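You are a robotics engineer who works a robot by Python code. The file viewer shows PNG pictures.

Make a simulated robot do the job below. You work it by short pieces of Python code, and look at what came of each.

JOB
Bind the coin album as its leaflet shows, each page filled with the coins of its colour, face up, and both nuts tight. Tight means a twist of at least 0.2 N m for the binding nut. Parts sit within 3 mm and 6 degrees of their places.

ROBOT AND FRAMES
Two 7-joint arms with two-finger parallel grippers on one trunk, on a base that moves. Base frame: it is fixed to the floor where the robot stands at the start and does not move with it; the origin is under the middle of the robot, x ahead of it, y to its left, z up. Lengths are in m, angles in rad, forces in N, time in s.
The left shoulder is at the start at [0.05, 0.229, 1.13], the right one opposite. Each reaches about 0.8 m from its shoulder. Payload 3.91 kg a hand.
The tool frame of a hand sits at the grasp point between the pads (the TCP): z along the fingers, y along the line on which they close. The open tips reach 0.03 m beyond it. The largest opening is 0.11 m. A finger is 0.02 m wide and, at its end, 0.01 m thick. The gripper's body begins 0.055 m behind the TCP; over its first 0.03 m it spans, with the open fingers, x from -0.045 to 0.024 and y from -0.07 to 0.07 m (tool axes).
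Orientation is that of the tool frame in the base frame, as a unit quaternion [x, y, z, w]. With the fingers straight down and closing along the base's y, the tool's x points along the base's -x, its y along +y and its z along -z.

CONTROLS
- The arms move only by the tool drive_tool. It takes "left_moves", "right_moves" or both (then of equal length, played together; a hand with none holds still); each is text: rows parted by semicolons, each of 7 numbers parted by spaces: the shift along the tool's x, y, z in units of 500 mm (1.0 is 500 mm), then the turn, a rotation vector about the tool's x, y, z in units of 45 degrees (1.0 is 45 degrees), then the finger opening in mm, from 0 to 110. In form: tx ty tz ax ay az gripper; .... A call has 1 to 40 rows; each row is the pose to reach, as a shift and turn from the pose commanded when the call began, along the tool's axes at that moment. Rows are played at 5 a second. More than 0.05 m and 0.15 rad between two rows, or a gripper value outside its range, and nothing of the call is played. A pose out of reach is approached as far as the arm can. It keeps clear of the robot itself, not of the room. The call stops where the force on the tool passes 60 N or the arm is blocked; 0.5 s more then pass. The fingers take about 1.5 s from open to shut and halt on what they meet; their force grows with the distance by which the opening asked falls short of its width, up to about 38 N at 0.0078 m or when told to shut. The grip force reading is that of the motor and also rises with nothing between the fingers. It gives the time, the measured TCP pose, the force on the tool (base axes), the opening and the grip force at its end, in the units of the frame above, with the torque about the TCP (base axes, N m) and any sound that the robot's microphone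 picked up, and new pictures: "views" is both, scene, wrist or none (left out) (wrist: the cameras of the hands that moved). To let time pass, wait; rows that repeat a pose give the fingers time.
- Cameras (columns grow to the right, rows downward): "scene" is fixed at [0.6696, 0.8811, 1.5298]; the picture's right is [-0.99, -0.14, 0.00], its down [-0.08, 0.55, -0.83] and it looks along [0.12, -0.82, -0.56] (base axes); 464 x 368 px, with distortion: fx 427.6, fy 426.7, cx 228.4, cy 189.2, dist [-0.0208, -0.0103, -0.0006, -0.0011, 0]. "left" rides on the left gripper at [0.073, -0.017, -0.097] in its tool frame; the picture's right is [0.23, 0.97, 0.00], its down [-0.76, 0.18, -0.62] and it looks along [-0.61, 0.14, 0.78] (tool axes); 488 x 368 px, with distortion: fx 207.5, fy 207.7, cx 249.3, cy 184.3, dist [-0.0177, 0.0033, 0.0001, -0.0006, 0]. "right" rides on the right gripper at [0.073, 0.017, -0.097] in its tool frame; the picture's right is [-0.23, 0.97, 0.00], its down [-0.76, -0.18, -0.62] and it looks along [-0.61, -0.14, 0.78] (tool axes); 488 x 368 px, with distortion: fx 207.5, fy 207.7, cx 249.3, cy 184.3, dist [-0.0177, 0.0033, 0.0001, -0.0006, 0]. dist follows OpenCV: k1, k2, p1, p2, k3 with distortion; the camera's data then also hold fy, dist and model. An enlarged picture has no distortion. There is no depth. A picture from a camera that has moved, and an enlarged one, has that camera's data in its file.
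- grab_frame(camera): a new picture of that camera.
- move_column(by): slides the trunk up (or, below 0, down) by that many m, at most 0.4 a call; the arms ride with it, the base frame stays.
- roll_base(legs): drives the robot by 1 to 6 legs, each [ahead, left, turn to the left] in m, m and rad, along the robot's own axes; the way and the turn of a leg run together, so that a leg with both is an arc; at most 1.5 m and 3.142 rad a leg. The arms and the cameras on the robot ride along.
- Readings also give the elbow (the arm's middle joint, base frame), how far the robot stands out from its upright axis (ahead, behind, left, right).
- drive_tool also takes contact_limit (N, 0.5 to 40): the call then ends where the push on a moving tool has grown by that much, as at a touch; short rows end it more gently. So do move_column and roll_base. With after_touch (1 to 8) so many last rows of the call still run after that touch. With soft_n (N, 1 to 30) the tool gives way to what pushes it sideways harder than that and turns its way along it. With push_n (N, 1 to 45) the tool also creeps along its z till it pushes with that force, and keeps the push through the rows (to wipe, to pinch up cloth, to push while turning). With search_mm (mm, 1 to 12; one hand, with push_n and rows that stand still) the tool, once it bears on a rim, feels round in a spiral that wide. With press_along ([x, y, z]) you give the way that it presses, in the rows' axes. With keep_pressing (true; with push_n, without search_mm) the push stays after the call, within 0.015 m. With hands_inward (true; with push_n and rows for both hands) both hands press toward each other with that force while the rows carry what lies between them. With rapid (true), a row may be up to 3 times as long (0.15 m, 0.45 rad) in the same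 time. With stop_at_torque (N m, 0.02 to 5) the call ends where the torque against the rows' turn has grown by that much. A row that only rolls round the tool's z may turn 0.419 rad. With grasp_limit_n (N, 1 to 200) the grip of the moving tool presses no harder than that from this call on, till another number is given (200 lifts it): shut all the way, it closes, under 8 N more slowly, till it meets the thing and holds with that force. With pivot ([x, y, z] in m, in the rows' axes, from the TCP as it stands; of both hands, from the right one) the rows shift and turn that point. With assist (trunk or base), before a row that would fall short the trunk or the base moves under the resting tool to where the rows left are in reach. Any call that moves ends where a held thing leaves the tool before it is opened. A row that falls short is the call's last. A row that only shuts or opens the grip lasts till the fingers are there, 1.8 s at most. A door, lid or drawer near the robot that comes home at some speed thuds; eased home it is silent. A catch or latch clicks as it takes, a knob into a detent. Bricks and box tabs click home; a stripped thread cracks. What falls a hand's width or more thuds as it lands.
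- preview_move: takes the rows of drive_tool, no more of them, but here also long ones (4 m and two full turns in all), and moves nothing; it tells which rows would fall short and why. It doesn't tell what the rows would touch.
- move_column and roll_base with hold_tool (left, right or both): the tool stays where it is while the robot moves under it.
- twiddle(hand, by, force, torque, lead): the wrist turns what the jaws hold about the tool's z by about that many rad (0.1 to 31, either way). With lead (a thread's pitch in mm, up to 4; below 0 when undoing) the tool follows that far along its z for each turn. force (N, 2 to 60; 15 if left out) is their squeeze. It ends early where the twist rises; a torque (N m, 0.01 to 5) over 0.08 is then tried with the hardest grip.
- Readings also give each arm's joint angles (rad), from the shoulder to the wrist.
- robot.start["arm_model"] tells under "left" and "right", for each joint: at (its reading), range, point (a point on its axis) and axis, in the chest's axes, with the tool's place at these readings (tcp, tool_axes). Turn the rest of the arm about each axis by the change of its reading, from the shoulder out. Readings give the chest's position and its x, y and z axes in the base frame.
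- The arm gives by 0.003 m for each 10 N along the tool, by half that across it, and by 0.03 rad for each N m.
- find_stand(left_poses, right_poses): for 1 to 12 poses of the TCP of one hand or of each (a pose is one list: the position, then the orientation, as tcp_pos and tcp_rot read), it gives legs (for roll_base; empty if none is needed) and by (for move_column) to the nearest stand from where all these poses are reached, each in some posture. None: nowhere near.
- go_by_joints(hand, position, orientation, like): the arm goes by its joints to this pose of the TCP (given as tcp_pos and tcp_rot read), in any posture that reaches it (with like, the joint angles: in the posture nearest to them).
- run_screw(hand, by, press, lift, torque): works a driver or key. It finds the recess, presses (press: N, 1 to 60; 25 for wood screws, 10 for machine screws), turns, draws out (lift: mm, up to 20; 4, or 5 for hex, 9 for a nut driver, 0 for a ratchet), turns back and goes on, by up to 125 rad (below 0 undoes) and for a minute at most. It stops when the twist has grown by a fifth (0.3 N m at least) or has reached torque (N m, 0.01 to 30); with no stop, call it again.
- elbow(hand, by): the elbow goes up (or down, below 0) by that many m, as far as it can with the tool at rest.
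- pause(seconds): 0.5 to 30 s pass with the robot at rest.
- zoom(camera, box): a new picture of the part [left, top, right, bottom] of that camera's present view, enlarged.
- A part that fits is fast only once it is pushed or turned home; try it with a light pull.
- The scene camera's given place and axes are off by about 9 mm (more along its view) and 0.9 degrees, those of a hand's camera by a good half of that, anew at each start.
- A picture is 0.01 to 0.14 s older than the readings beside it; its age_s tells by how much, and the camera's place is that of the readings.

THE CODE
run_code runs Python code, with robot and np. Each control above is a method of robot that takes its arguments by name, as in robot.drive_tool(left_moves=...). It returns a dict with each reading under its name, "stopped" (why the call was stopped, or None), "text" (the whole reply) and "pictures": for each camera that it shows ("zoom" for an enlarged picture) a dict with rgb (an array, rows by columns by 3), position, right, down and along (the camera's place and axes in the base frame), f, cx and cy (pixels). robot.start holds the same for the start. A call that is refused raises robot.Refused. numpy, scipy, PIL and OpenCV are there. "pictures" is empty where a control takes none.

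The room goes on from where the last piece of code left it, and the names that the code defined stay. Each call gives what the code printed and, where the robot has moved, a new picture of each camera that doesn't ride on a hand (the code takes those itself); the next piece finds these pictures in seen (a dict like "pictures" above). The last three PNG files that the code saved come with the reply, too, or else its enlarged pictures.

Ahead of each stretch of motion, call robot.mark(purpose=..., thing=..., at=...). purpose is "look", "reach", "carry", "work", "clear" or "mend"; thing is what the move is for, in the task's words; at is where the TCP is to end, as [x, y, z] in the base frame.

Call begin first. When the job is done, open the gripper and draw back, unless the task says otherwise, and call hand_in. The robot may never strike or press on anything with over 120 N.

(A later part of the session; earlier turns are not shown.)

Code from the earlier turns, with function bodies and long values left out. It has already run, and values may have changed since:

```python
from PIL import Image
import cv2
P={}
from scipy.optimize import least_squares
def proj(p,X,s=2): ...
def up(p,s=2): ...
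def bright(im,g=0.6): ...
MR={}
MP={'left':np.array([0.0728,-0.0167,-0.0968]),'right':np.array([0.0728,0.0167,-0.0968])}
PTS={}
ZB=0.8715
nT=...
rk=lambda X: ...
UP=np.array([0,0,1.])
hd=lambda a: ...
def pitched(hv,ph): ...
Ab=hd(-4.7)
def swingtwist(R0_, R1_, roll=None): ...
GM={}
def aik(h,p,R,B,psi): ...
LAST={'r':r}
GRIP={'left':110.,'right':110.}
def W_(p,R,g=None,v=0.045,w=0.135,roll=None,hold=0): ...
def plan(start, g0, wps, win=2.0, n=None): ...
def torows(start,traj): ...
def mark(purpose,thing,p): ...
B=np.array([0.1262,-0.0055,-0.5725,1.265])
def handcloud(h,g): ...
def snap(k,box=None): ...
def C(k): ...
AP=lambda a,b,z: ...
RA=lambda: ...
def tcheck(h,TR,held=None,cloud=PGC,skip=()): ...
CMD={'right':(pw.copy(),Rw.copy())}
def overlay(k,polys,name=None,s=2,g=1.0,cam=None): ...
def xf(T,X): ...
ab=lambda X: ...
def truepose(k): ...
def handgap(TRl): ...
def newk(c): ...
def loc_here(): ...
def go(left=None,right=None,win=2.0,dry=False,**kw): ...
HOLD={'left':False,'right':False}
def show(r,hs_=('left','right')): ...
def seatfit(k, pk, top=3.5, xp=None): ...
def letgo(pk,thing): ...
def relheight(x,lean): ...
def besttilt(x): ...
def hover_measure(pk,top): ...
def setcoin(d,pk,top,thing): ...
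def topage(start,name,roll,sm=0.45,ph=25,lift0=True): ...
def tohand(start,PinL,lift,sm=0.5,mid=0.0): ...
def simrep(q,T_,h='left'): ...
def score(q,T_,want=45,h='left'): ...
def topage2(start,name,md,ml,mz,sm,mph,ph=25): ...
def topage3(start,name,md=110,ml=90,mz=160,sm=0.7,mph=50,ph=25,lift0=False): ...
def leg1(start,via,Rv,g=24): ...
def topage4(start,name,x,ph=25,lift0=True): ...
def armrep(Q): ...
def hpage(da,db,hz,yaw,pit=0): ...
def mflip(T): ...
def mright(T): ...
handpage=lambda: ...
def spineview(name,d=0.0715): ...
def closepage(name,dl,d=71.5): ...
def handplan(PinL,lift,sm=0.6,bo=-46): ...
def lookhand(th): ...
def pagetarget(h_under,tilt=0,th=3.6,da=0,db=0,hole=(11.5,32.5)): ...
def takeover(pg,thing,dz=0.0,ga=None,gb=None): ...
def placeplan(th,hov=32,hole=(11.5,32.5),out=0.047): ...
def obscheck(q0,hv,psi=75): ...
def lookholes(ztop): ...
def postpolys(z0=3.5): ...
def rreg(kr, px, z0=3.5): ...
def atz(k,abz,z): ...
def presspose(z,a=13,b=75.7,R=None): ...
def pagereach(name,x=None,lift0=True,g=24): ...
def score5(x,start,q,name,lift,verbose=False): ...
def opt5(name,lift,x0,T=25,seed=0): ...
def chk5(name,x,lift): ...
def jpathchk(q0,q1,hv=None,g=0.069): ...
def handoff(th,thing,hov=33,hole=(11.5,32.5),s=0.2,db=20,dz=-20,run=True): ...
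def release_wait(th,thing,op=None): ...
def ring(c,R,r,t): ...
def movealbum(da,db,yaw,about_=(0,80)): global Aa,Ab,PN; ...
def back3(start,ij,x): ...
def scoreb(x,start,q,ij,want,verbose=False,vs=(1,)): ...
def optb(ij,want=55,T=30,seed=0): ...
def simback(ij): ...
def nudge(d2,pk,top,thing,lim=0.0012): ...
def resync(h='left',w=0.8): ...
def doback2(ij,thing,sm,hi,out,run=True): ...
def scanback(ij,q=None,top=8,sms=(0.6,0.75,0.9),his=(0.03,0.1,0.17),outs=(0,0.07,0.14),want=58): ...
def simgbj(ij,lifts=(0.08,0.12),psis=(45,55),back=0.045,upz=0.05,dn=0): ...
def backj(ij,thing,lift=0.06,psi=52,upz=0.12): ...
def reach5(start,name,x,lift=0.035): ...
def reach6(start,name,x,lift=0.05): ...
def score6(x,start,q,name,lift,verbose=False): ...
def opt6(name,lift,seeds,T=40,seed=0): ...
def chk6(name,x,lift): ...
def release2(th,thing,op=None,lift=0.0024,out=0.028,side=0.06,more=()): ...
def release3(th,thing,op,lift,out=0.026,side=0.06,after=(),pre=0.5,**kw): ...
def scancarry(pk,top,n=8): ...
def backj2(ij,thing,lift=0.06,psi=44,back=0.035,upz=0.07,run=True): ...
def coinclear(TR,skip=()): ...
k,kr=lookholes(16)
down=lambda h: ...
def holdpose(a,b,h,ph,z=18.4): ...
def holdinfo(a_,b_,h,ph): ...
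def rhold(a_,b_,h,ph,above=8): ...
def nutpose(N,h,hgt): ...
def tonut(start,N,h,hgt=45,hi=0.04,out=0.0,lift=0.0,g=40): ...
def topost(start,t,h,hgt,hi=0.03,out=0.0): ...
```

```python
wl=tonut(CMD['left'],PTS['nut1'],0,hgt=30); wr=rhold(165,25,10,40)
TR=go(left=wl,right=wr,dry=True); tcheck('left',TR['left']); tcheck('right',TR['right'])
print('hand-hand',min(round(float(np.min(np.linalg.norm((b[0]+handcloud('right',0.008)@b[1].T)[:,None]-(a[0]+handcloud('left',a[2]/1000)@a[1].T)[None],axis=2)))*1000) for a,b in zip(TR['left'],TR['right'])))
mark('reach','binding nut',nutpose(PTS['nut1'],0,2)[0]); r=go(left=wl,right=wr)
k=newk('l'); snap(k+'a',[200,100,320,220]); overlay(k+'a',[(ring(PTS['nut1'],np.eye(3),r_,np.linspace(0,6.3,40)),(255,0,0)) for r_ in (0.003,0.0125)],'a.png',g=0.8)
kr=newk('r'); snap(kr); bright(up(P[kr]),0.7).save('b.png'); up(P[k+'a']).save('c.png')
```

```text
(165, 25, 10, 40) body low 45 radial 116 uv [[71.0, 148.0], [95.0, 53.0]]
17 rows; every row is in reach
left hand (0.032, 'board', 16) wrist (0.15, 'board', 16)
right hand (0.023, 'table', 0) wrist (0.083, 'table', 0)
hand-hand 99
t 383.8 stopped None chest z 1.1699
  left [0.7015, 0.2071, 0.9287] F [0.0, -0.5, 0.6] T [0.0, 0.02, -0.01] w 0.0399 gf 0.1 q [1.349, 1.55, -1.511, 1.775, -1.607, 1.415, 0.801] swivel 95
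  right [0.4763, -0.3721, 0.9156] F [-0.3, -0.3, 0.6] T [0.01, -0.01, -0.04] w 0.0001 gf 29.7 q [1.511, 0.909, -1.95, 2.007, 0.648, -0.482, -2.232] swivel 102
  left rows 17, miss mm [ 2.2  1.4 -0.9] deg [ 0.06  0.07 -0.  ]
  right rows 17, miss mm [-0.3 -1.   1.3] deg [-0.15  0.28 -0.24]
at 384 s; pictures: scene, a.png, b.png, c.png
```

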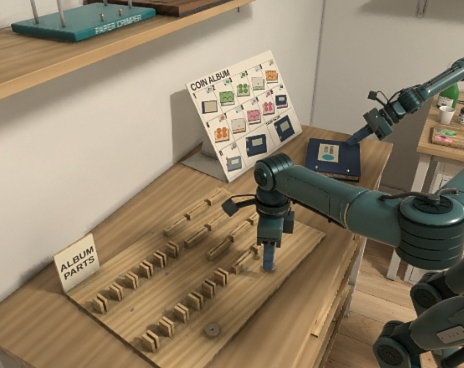

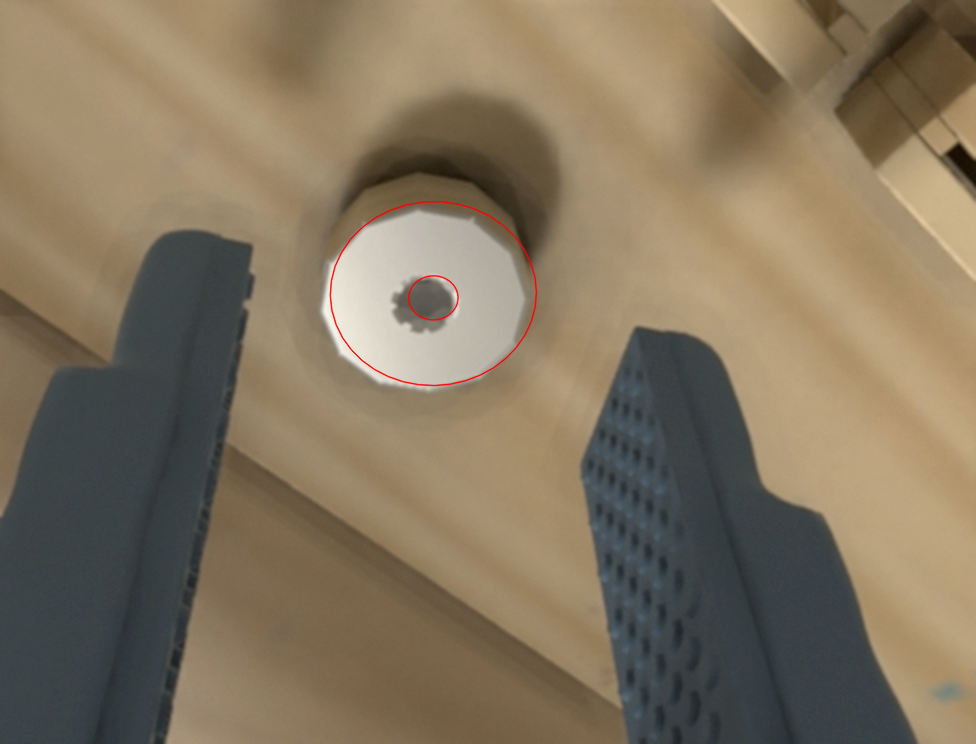

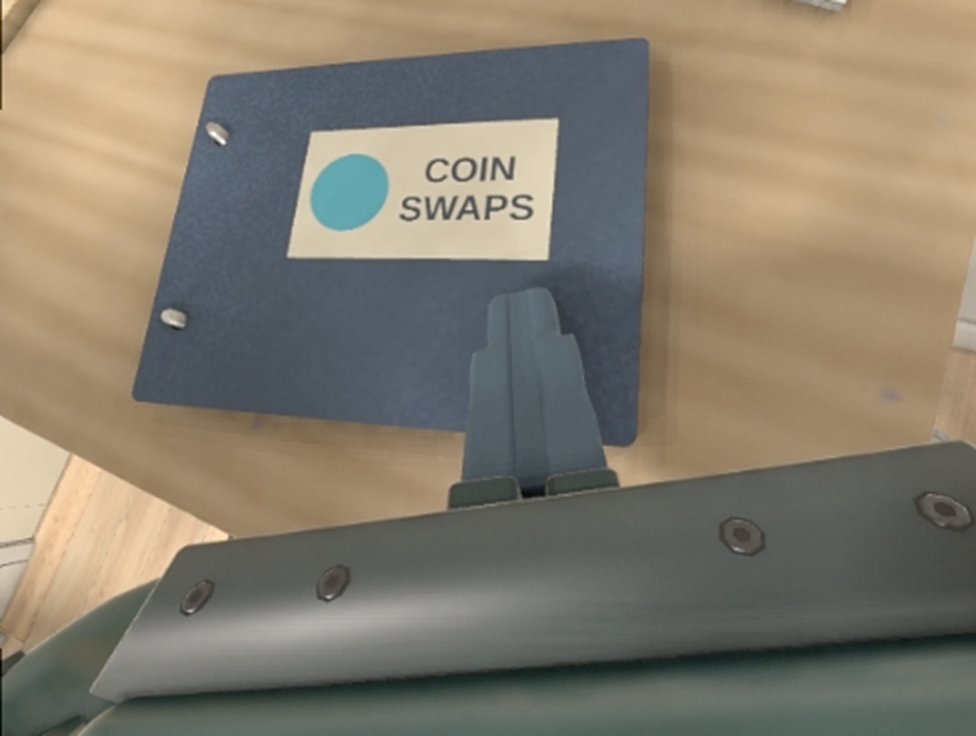

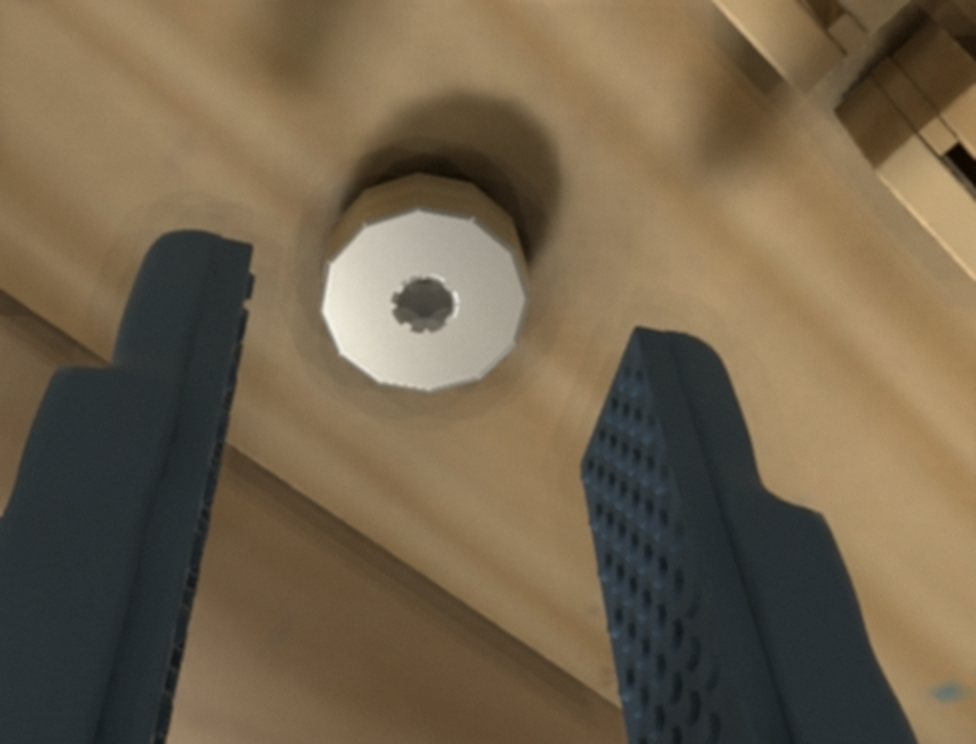

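```python
def gon(x,n=12): t=x[3]+np.arange(n)*2*np.pi/n; return np.stack([x[0]+x[4]*np.cos(t),x[1]+x[4]*np.sin(t),np.full(n,x[2])],1)/1000
def fitnut(k,px,z0,zs,r0=12.5,rs=1.0):
    tp=truepose(k); q=C(k); px=np.array(px,float); best=None
    for th in np.radians([0,10,20]):
        x0=np.array([0,0,z0,th,r0]); 
        c=px.mean(0)
        def f(x):
            uv=proj(q,xf(tp,gon(x)),2); sh=c-uv.mean(0) if f.free else 0
            j=np.linalg.norm(px[:,None]-(uv+sh)[None],axis=2).argmin(1)
            return np.r_[(uv[j]-px).ravel()/1.2,(x[2]-z0)/zs,(x[4]-r0)/rs]
        f.free=len(px)>=11; s=least_squares(f,x0)
        if best is None or s.cost<best.cost: best=s
    x=best.x; print('nut in tool',x[:3].round(2),'turn %.1f R %.2f'%(np.degrees(x[3])%30,x[4]),'rms %.2f'%np.sqrt(np.mean(best.fun[:-2]**2))); return x
tp=truepose(k+'a'); z0=(tp[0][2]-PTS['nut1'][2])*1000; print(z0)
xn=fitnut(k+'a',[(421,209),(474,217),(513,252),(527,299),(514,344),(478,377),(429,391),(380,384),(339,353),(322,308),(329,262),(365,223)],z0,1.0)
overlay(k+'a',[(xf(tp,gon(xn))[list(range(12))+[0]],(255,0,0))]+[(xf(tp,gon(xn+[0,0,h_,0,0]))[list(range(12))+[0]],(0,0,255)) for h_ in (11.5,)],'a.png',g=0.8)
snap('s_n1',[250,235,290,280]); up(P['s_n1']).save('b.png')
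```

```text
47.3861432959225
nut in tool [-3.17  0.6  47.38] turn 13.6 R 12.59 rms 0.73
at 384 s; pictures: a.png, b.png
```

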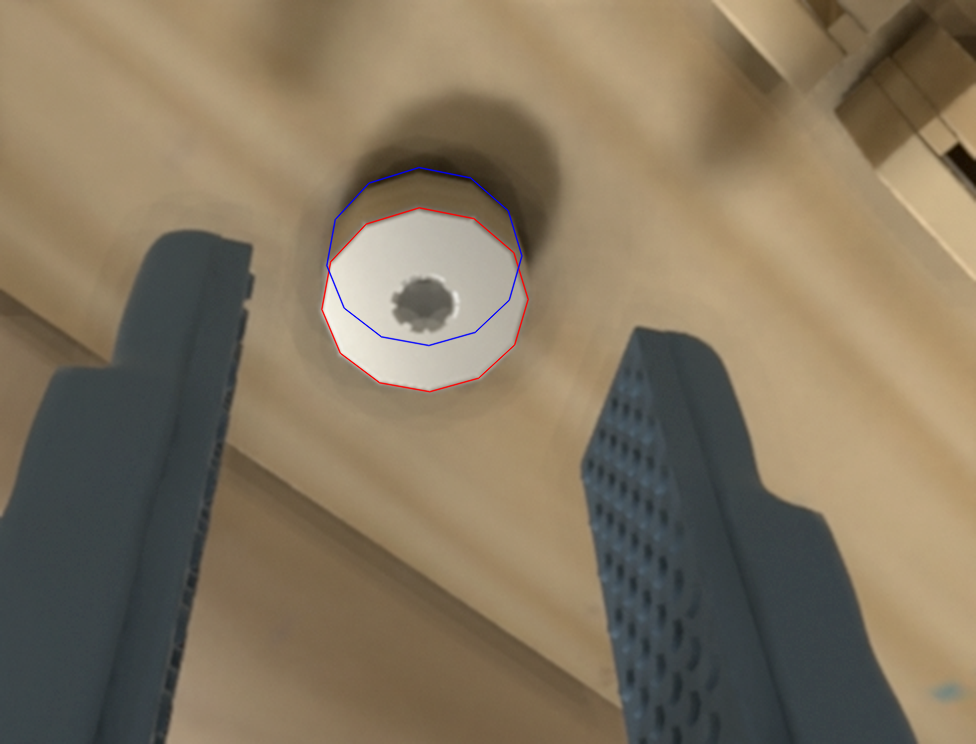

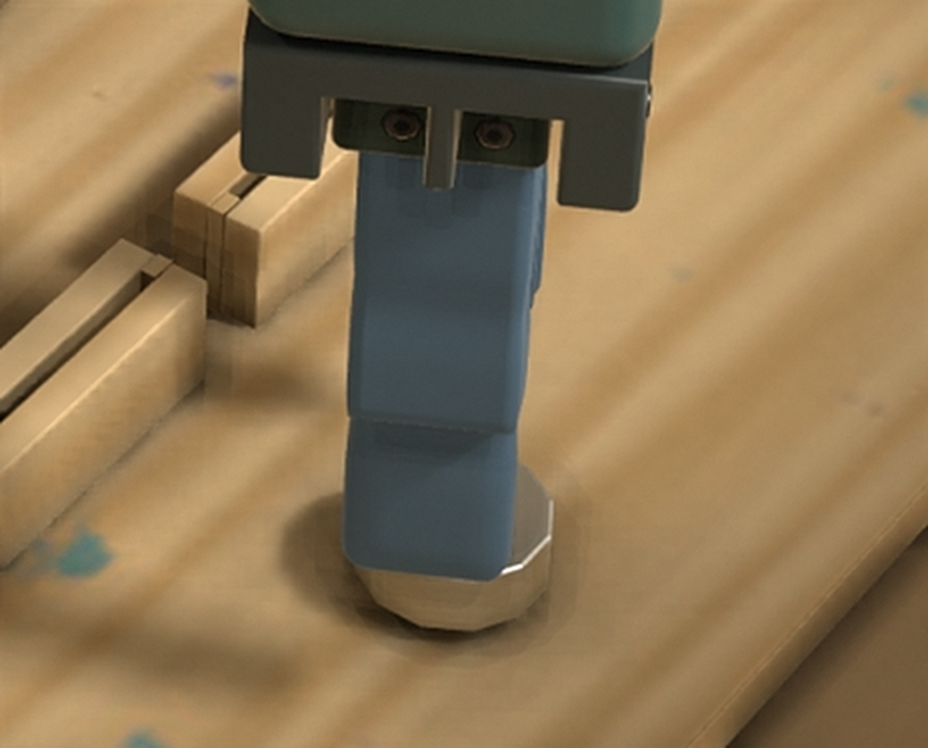

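```python
def fingerbox(tp,g,side):
    y0,y1=side*g/2,side*(g/2+9); X=np.array([[-10,y1,13],[-10,y1,27],[-10,y0,29.5],[10,y0,29.5],[10,y1,27],[10,y1,13],[-10,y1,13]])/1000
    return xf(tp,X)
cl=list(range(12))+[0]
im=overlay('s_n1',[(fingerbox(tp,40,-1),(255,0,0)),(xf(tp,gon(xn))[cl],(0,255,0)),(xf(tp,gon(xn+[0,0,10,0,0]))[cl],(0,0,255))],'b.png')
print(C('s_n1')['position'])
```

```text
[0.6746 0.8883 1.5286]
at 384 s; pictures: b.png
```

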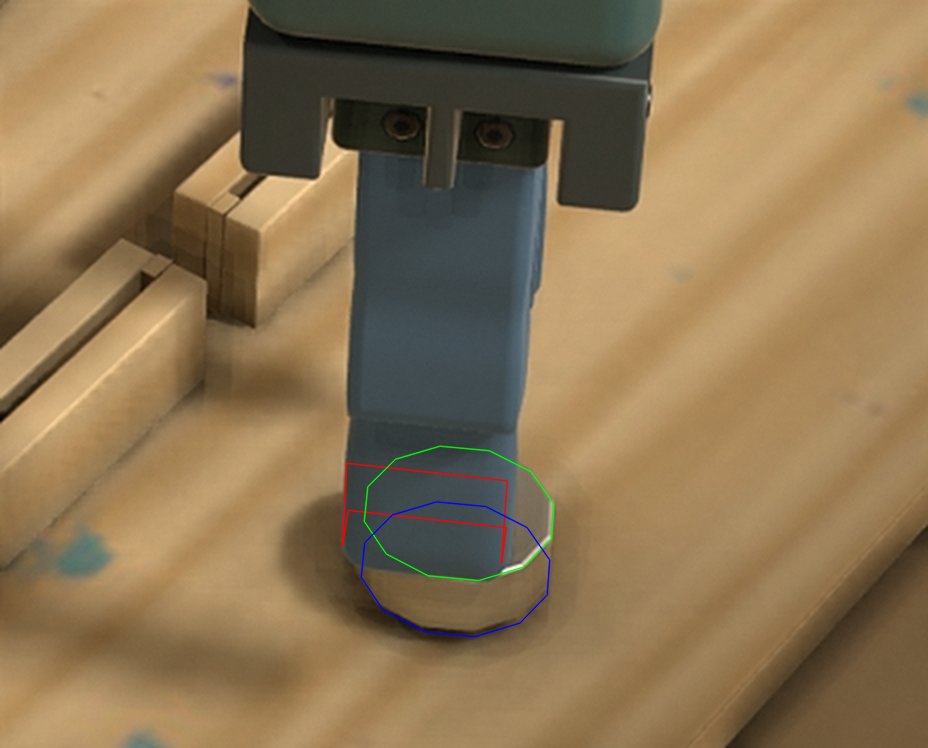

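```python
p0,R0_=CMD['left']; d=R0_@np.array([-2.9,0.6,24.9])/1000
r=go(left=[W_(p0+d*[1,1,0.6],R0_,36,v=0.01),W_(p0+d,R0_,34,v=0.008)],win=1)
def nutview(name='a.png',x=None):
    k=newk('l'); snap(k+'a',[200,115,310,215]); tp=truepose(k+'a')
    if x is not None: overlay(k+'a',[(xf(tp,gon(x))[cl],(255,0,0))],name,g=0.8)
    else: bright(up(P[k+'a']),0.8).save(name)
    return k+'a'
k=nutview('a.png',np.array([0,0,22.5,xn[3],xn[4]])); bright(up(P[k]),0.8).save('c.png')
snap('s_n2',[250,235,290,280]); tp=truepose(k); im=overlay('s_n2',[(fingerbox(tp,34,-1),(255,0,0)),(xf(tp,gon(np.array([0,0,22.5,xn[3],xn[4]])))[cl],(0,255,0))],'b.png')
```

```text
t 385.0 stopped None chest z 1.1699
  left [0.698, 0.2059, 0.9034] F [0.3, -0.1, 0.1] T [0.04, 0.01, 0.03] w 0.0344 gf 0.0 q [1.302, 1.539, -1.539, 1.773, -1.627, 1.344, 0.812] swivel 98
  left rows 4, miss mm [ 1.2  0.3 -0.5] deg [0.07 0.11 0.09]
at 385 s; pictures: scene, a.png, c.png, b.png
```

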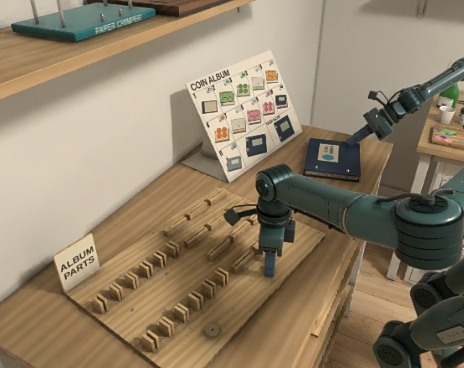

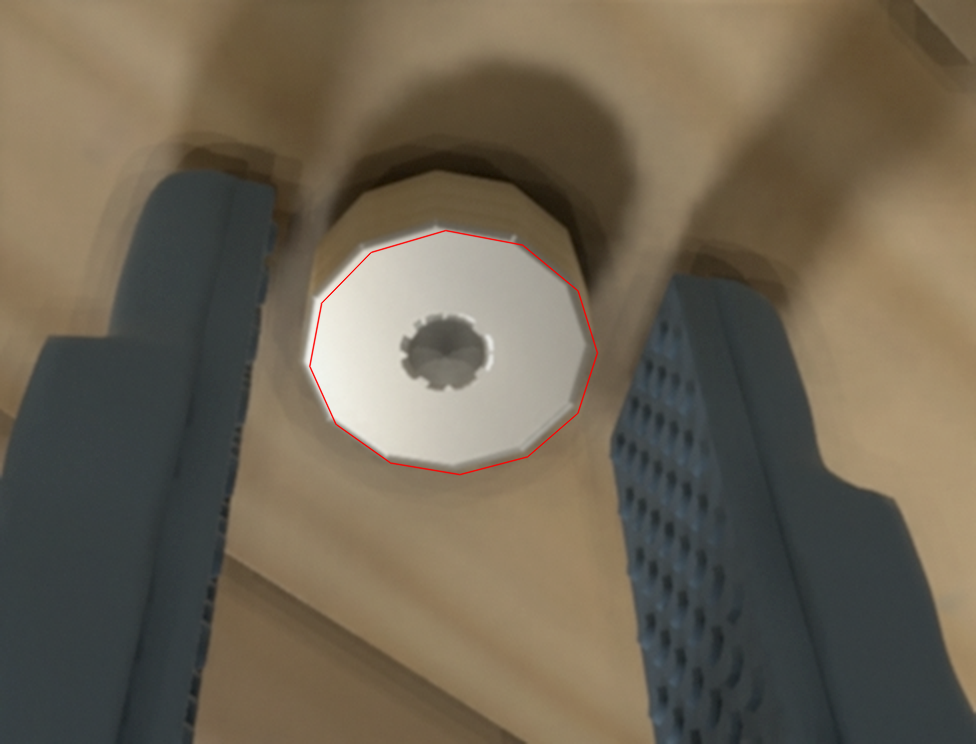

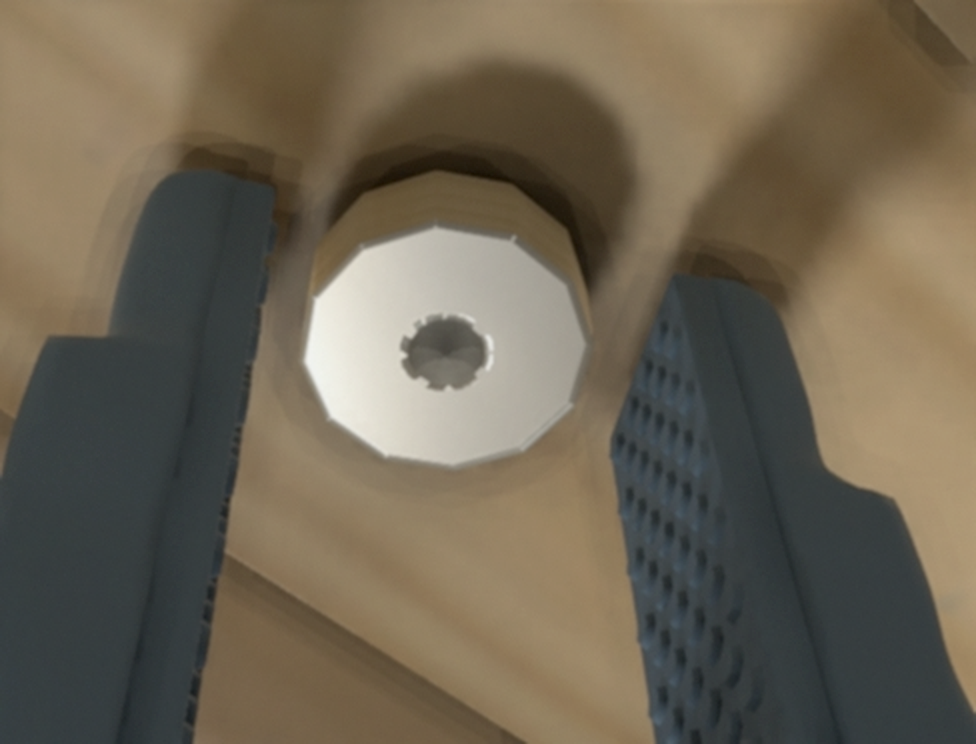

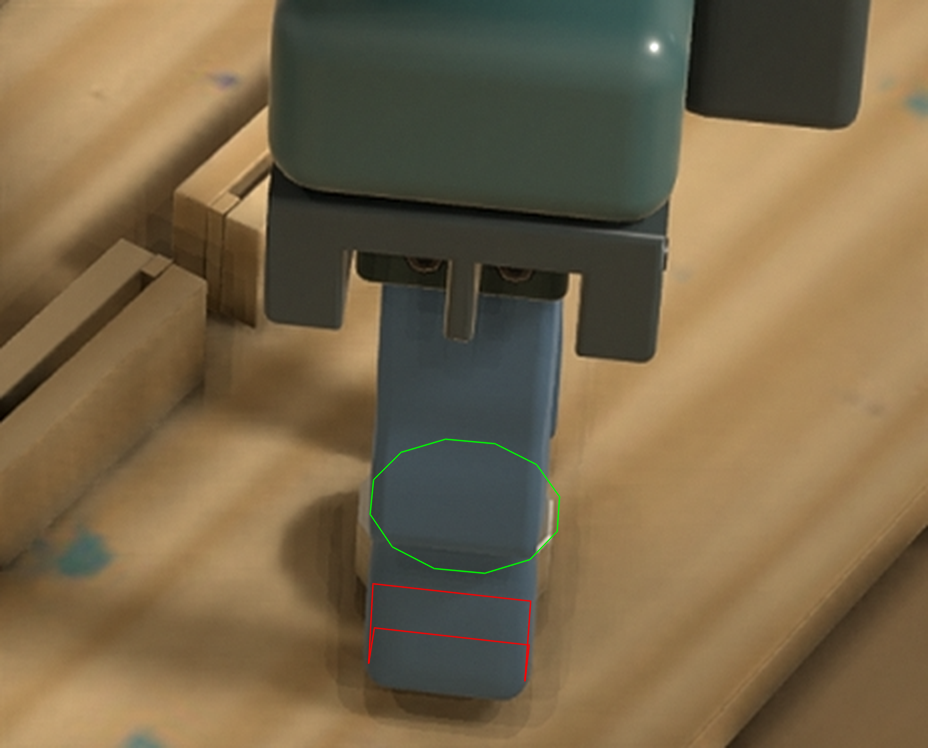

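```python
px=[(437,225),(514,237),(571,283),(590,345),(574,405),(523,450),(455,467),(386,457),(329,419),(304,360),(314,297),(362,247)]
for z0_ in (21.5,22.5,23.5,24.5): x2=fitnut(k,px,z0_,0.01)
x2=fitnut(k,px,22.5,5,12.59,0.01)
```

```text
nut in tool [ 1.12 -0.83 21.5 ] turn 12.9 R 12.44 rms 0.62
nut in tool [ 0.51 -0.67 22.5 ] turn 12.9 R 12.55 rms 0.62
nut in tool [-0.11 -0.52 23.5 ] turn 12.9 R 12.66 rms 0.62
nut in tool [-0.73 -0.37 24.5 ] turn 12.9 R 12.77 rms 0.62
nut in tool [ 0.27 -0.61 22.89] turn 12.9 R 12.59 rms 0.62
at 385 s; pictures: none, as the robot has not moved
```

```python
p0,R0_=CMD['left']; q_=p0+R0_@np.array([0.9,-0.5,0])/1000
r=robot.drive_tool(left_moves=torows((p0,R0_),[(q_,R0_,32),(q_,R0_,0),(q_,R0_,0)]),grasp_limit_n=30); show(r,['left']); CMD['left']=(q_,R0_); HOLD['left']=True; GRIP['left']=24
k=nutview('a.png',np.array([0,0,22.0,np.radians(15),12.5])); bright(up(P[k]),0.8).save('c.png')
snap('s_n3',[250,235,290,280]); tp=truepose(k); im=overlay('s_n3',[(fingerbox(tp,24,-1),(255,0,0)),(xf(tp,gon(np.array([0,0,22.0,np.radians(15),12.5])))[cl],(0,255,0))],'b.png')
```

```text
t 386.2 stopped None chest z 1.1699
  left [0.7002, 0.2065, 0.9035] F [0.5, 0.4, -0.7] T [0.0, 0.01, 0.0] w 0.0249 gf 28.4 q [1.302, 1.538, -1.539, 1.768, -1.627, 1.344, 0.81] swivel 98
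at 386 s; pictures: scene, a.png, c.png, b.png
```

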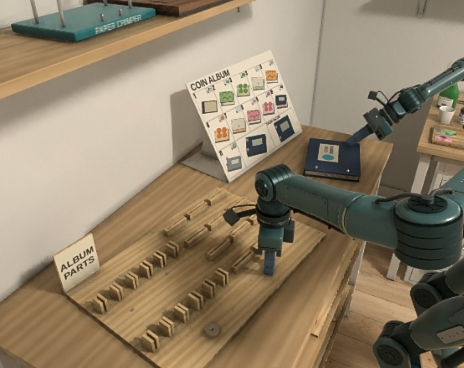

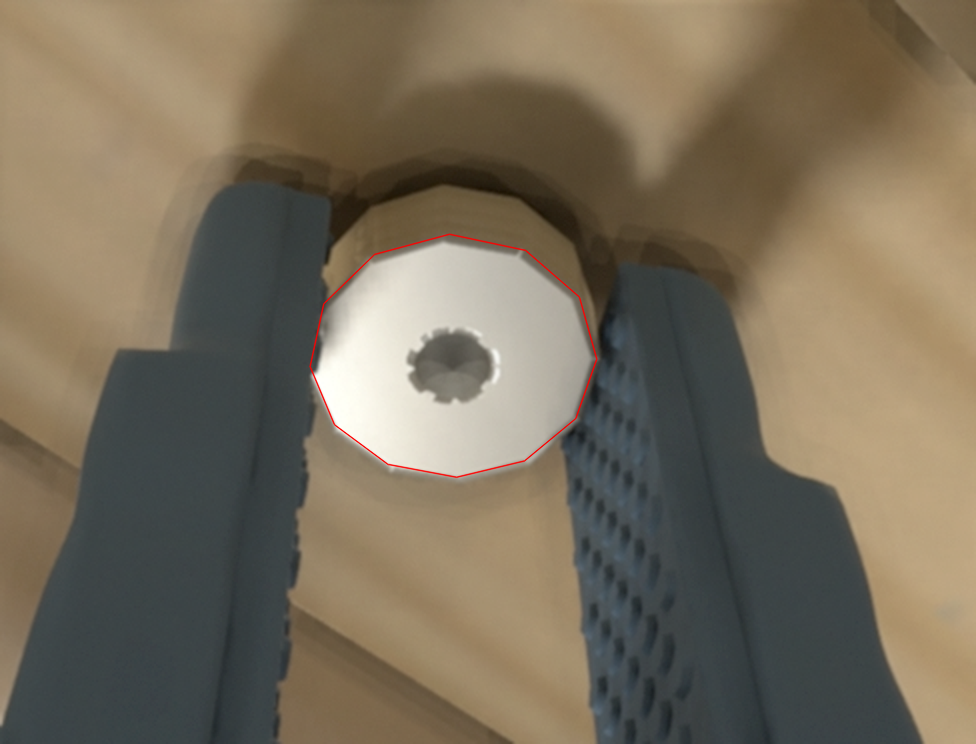

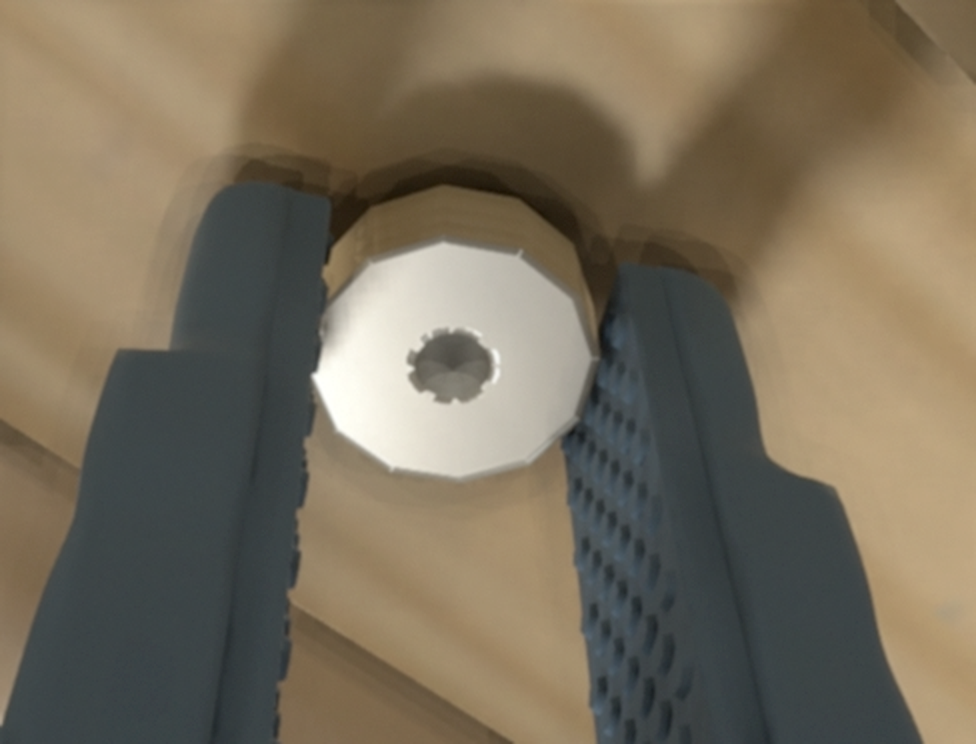

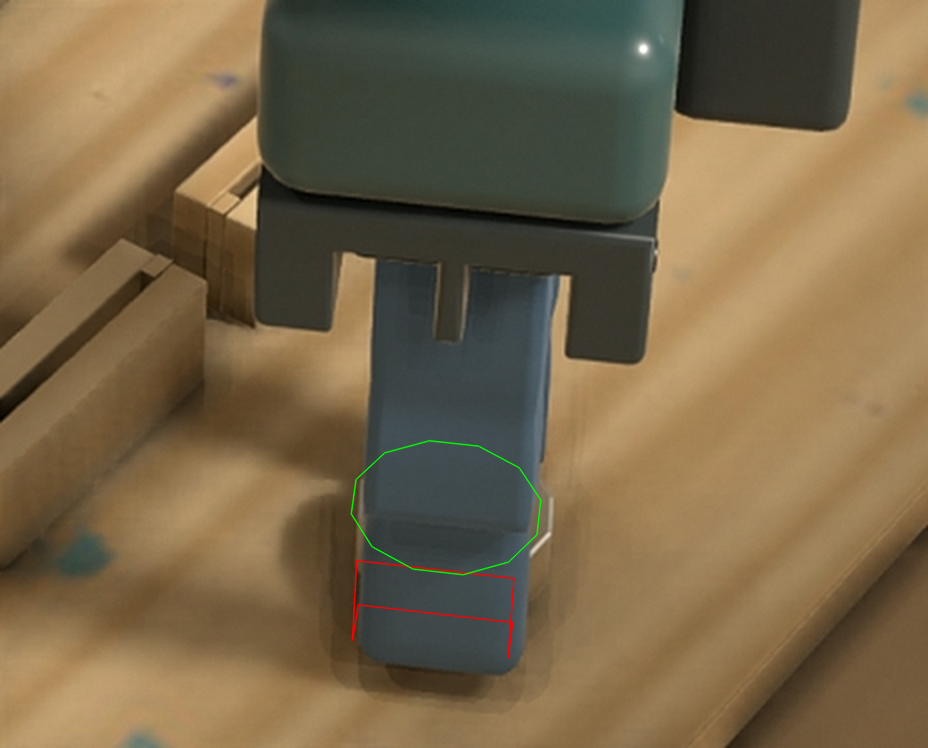

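```python
wl=topost(CMD['left'],'post_far_top',60,10); TR=go(left=wl,dry=True); tcheck('left',TR['left'][2:]); print(handgap(TR['left'])); simrep(LAST['r']['left_joint angles'],TR['left'])
mark('carry','binding nut',wl[-1]['p']-UP*0.012); r=go(left=wl)
print([l for l in r['text'].split('\n') if 'allow' in l])
def boxat(cam,X,w,h=None):
    kk={'left':'l','right':'r','scene':'s'}[cam]+'_tmp%d'%len(P); snap(kk); u,v=proj(C(kk),X)[0]; h=w*0.76 if h is None else h; W_i,H_i=P[kk]['rgb'].shape[1],P[kk]['rgb'].shape[0]
    x0=int(np.clip(u-w/2,0,W_i-w)); y0=int(np.clip(v-h/2,0,H_i-h)); return [x0,y0,int(x0+w),int(y0+h)]
def nutlook(t):
    kr=newk('r')+'a'; snap(kr,boxat('right',PTS[t]+UP*0.006,64)); ks='s_nut%d'%len(P); snap(ks,boxat('scene',PTS[t]+UP*0.006,30))
    kl=newk('l'); snap(kl); snap(kl+'a',[200,115,310,215])
    bright(up(P[kr]),0.7).save('a.png'); bright(up(P[ks]),0.7).save('b.png'); bright(up(P[kl]),0.7).save('c.png'); return kr,ks,kl
kr,ks,kl=nutlook('post_far_top')
```

```text
16 rows; every row is in reach
left hand (0.044, 'board', 0) wrist (0.156, 'shelf', 6)
114
    swivel 83 marg 0.36(j7) q2max 1.55 q6min 1.35 [ 1.41  0.36 -1.49  1.39 -1.72  1.57  2.65]
    swivel 84 marg 0.36(j7) q2max 1.55 q6min 1.35 [ 1.42  0.36 -1.5   1.39 -1.71  1.56  2.65]
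t 389.7 stopped None chest z 1.1745
  left [0.5985, -0.2252, 0.9307] F [-0.1, -0.4, -0.2] T [-0.02, -0.02, 0.0] w 0.0249 gf 28.2 q [1.398, 0.354, -1.485, 1.386, -1.733, 1.566, 2.641] swivel 83
  left rows 16, miss mm [ 0.1  1.  -0.5] deg [-0.03 -0.   -0.13]
["left joints allow a turn about the tool's z of: [5.585, -0.349]"]
at 390 s; pictures: scene, a.png, b.png, c.png
```

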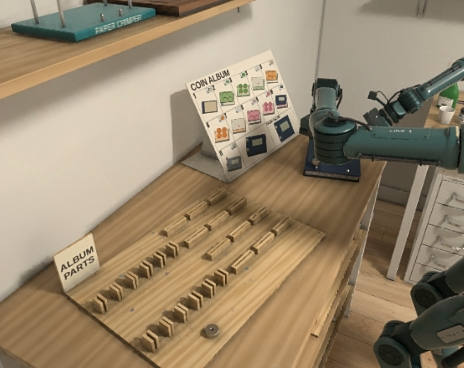

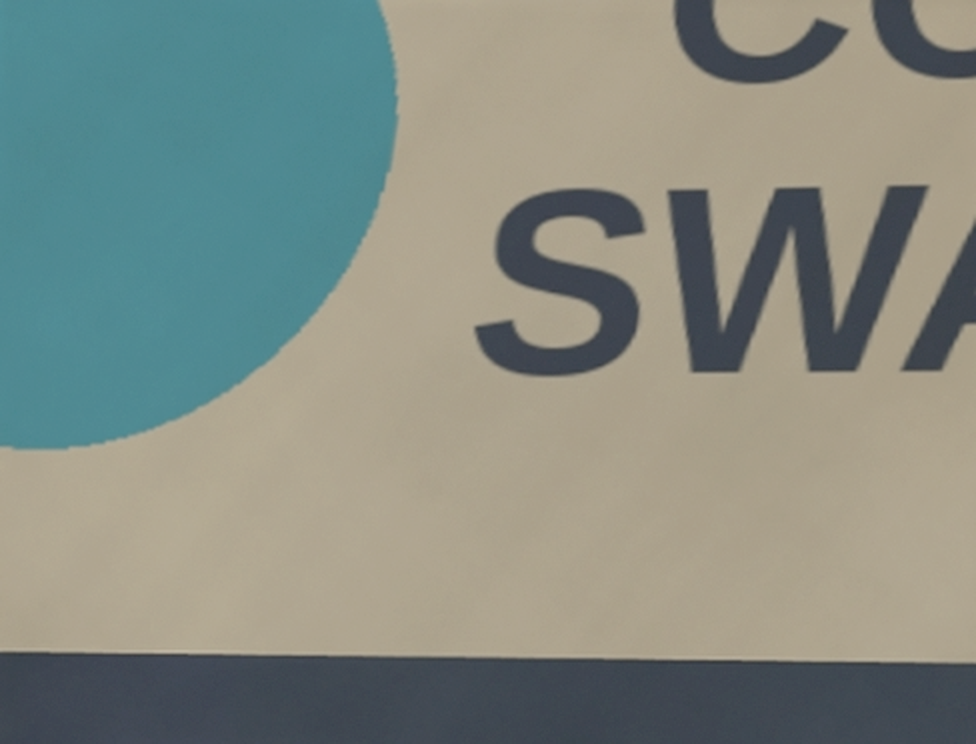

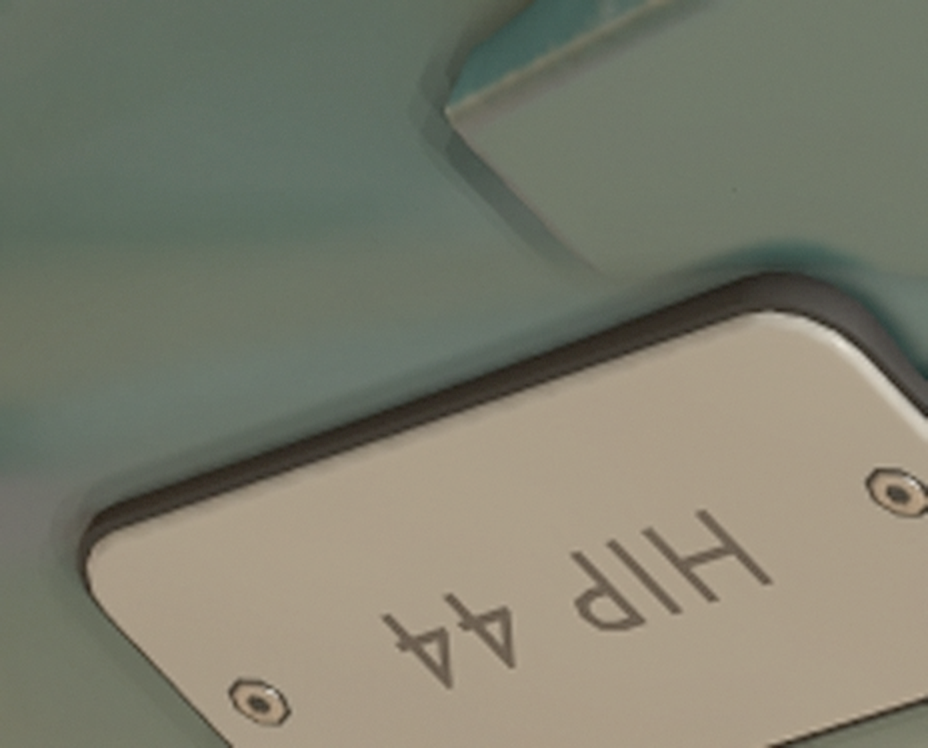

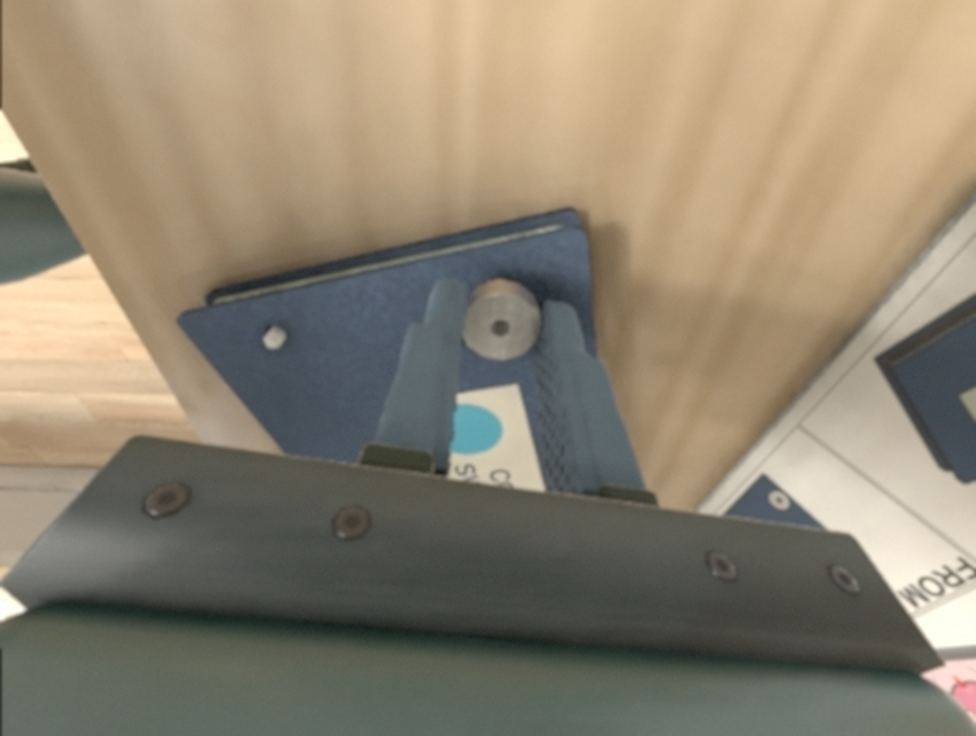

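```python
def boxat(cam,X,w,h=None):
    kk={'left':'l','right':'r','scene':'s'}[cam]+'_tmp%d'%len(P); snap(kk); u,v=proj(C(kk),X,1)[0]; h=w*0.76 if h is None else h; W_i,H_i=P[kk]['rgb'].shape[1],P[kk]['rgb'].shape[0]
    x0=int(np.clip(u-w/2,0,W_i-w)); y0=int(np.clip(v-h/2,0,H_i-h)); return [x0,y0,int(x0+w),int(y0+h)]
kr,ks,kl=nutlook('post_far_top'); snap(kl+'b',[80,90,320,230]); bright(up(P[kl+'b']),0.7).save('c.png')
```

```text
at 390 s; pictures: a.png, b.png, c.png
```

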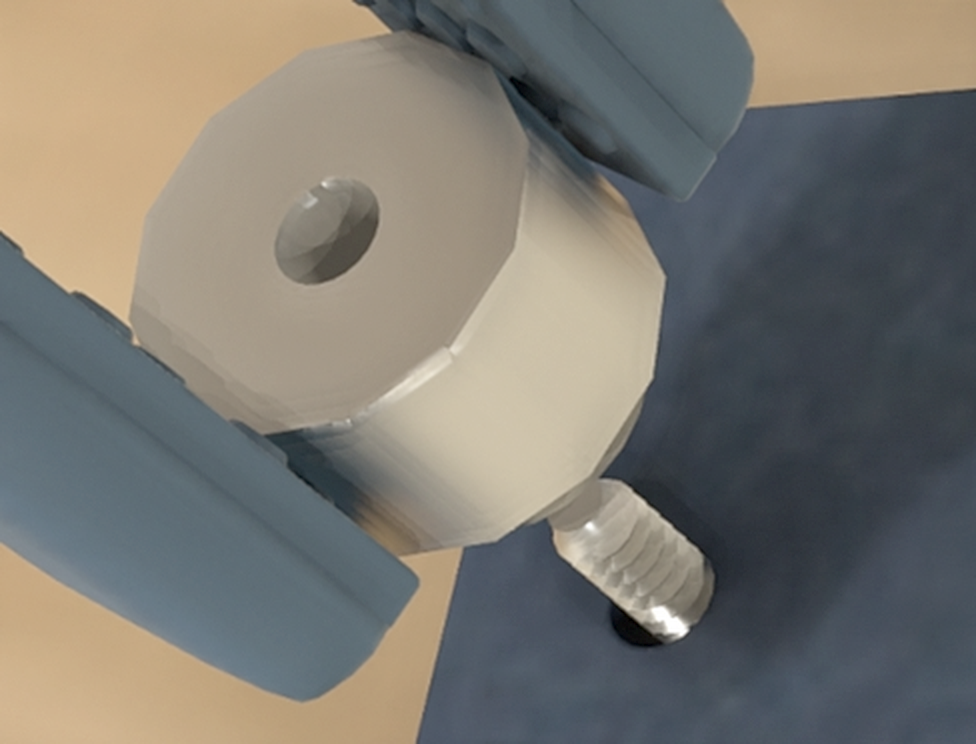

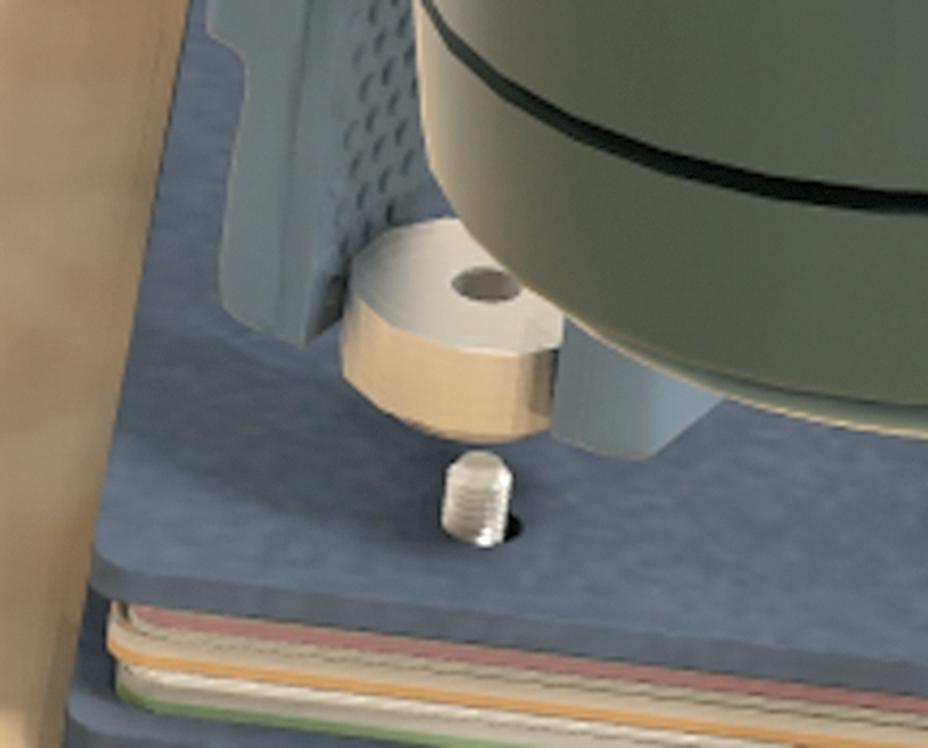

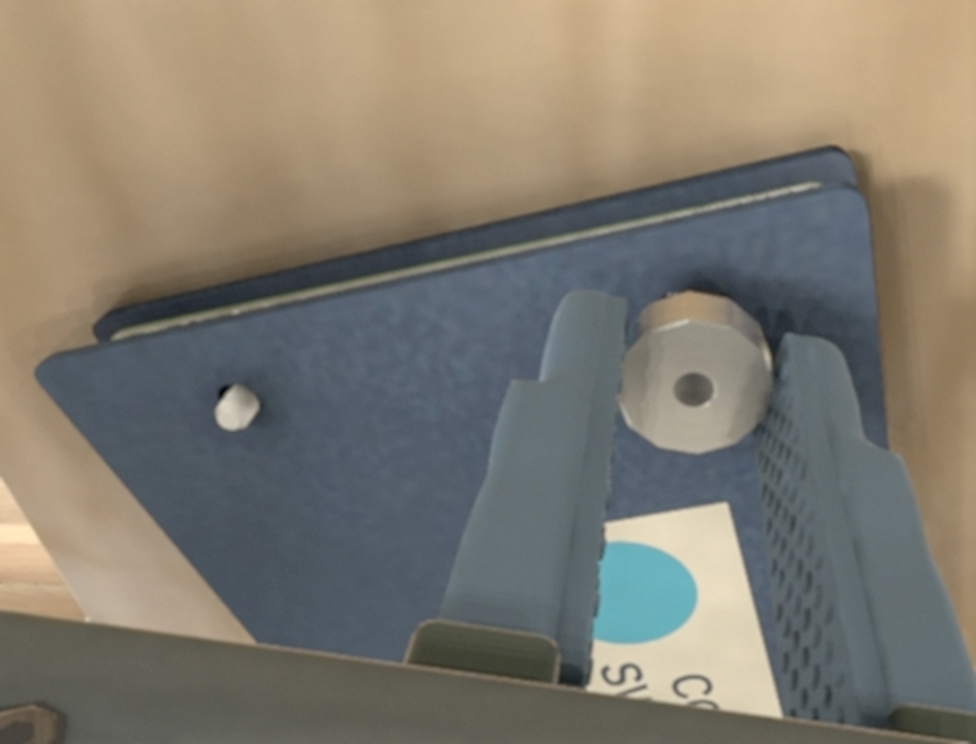

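```python
def reloff(t,obs,dz0=None,dzs=3):
    # obs: (picture, nut hole px, post top px); the post's top is taken as known, each picture is shifted onto it
    T=PTS[t]; f=lambda d:np.concatenate([((proj(C(k),T+d/1000,2)[0]-proj(C(k),T,2)[0])-(np.array(n_)-np.array(p_)))/w for k,n_,p_,w in obs]+([[(d[2]-dz0)/dzs]] if dz0 else []))
    s=least_squares(f,[0,0,20.]); print('nut top - post top (a,b,z)',(RA().T@s.x).round(2),'res',s.fun.round(1),'sd',np.sqrt(np.diag(RA().T@np.linalg.inv(s.jac.T@s.jac)@RA())).round(2))
    print([ (np.array(p_)-proj(C(k),T,2)[0]).round() for k,n_,p_,w in obs]); return s.x/1000
off=reloff('post_far_top',[(kr,(327,230),(577,503),3),(ks,(486,284),(479,461),2)])
def drawfit(k,t,off,ppx,name):
    T=PTS[t]; sh=np.array(ppx)-proj(C(k),T,2)[0]; im=np.array(bright(up(P[k]),0.7)); tt_=np.linspace(0,6.3,40); I=np.eye(3)
    for c,r_,col in ((T,0.002,(0,255,255)),(T-UP*0.0068,0.003,(0,255,255)),(T+off,0.0035,(255,0,0)),(T+off,0.0125,(255,0,0)),(T+off-UP*0.010,0.0125,(255,0,0)),(T+off-UP*0.012,0.010,(0,255,0))):
        uv=proj(C(k),ring(c,I,r_,tt_),2)+sh; cv2.polylines(im,[np.round(uv*16).astype('int32')],False,col,1,cv2.LINE_AA,4)
    Image.fromarray(im).save(name)
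drawfit(kr,'post_far_top',off,(577,503),'a.png'); drawfit(ks,'post_far_top',off,(479,461),'b.png')
print('by reading',(ab(truepose(kl+'a')[0]+truepose(kl+'a')[1][:,2]*0.022)-ab(PTS['post_far_top'])).round(1))
```

```text
nut top - post top (a,b,z) [ 1.62  1.34 18.32] res [ 0.1 -0.4  0.4  0.4] sd [0.19 0.14 0.13]
[array([-11.,  37.]), array([3., 2.])]
by reading [-1.   0.1 19.5]
at 390 s; pictures: a.png, b.png
```

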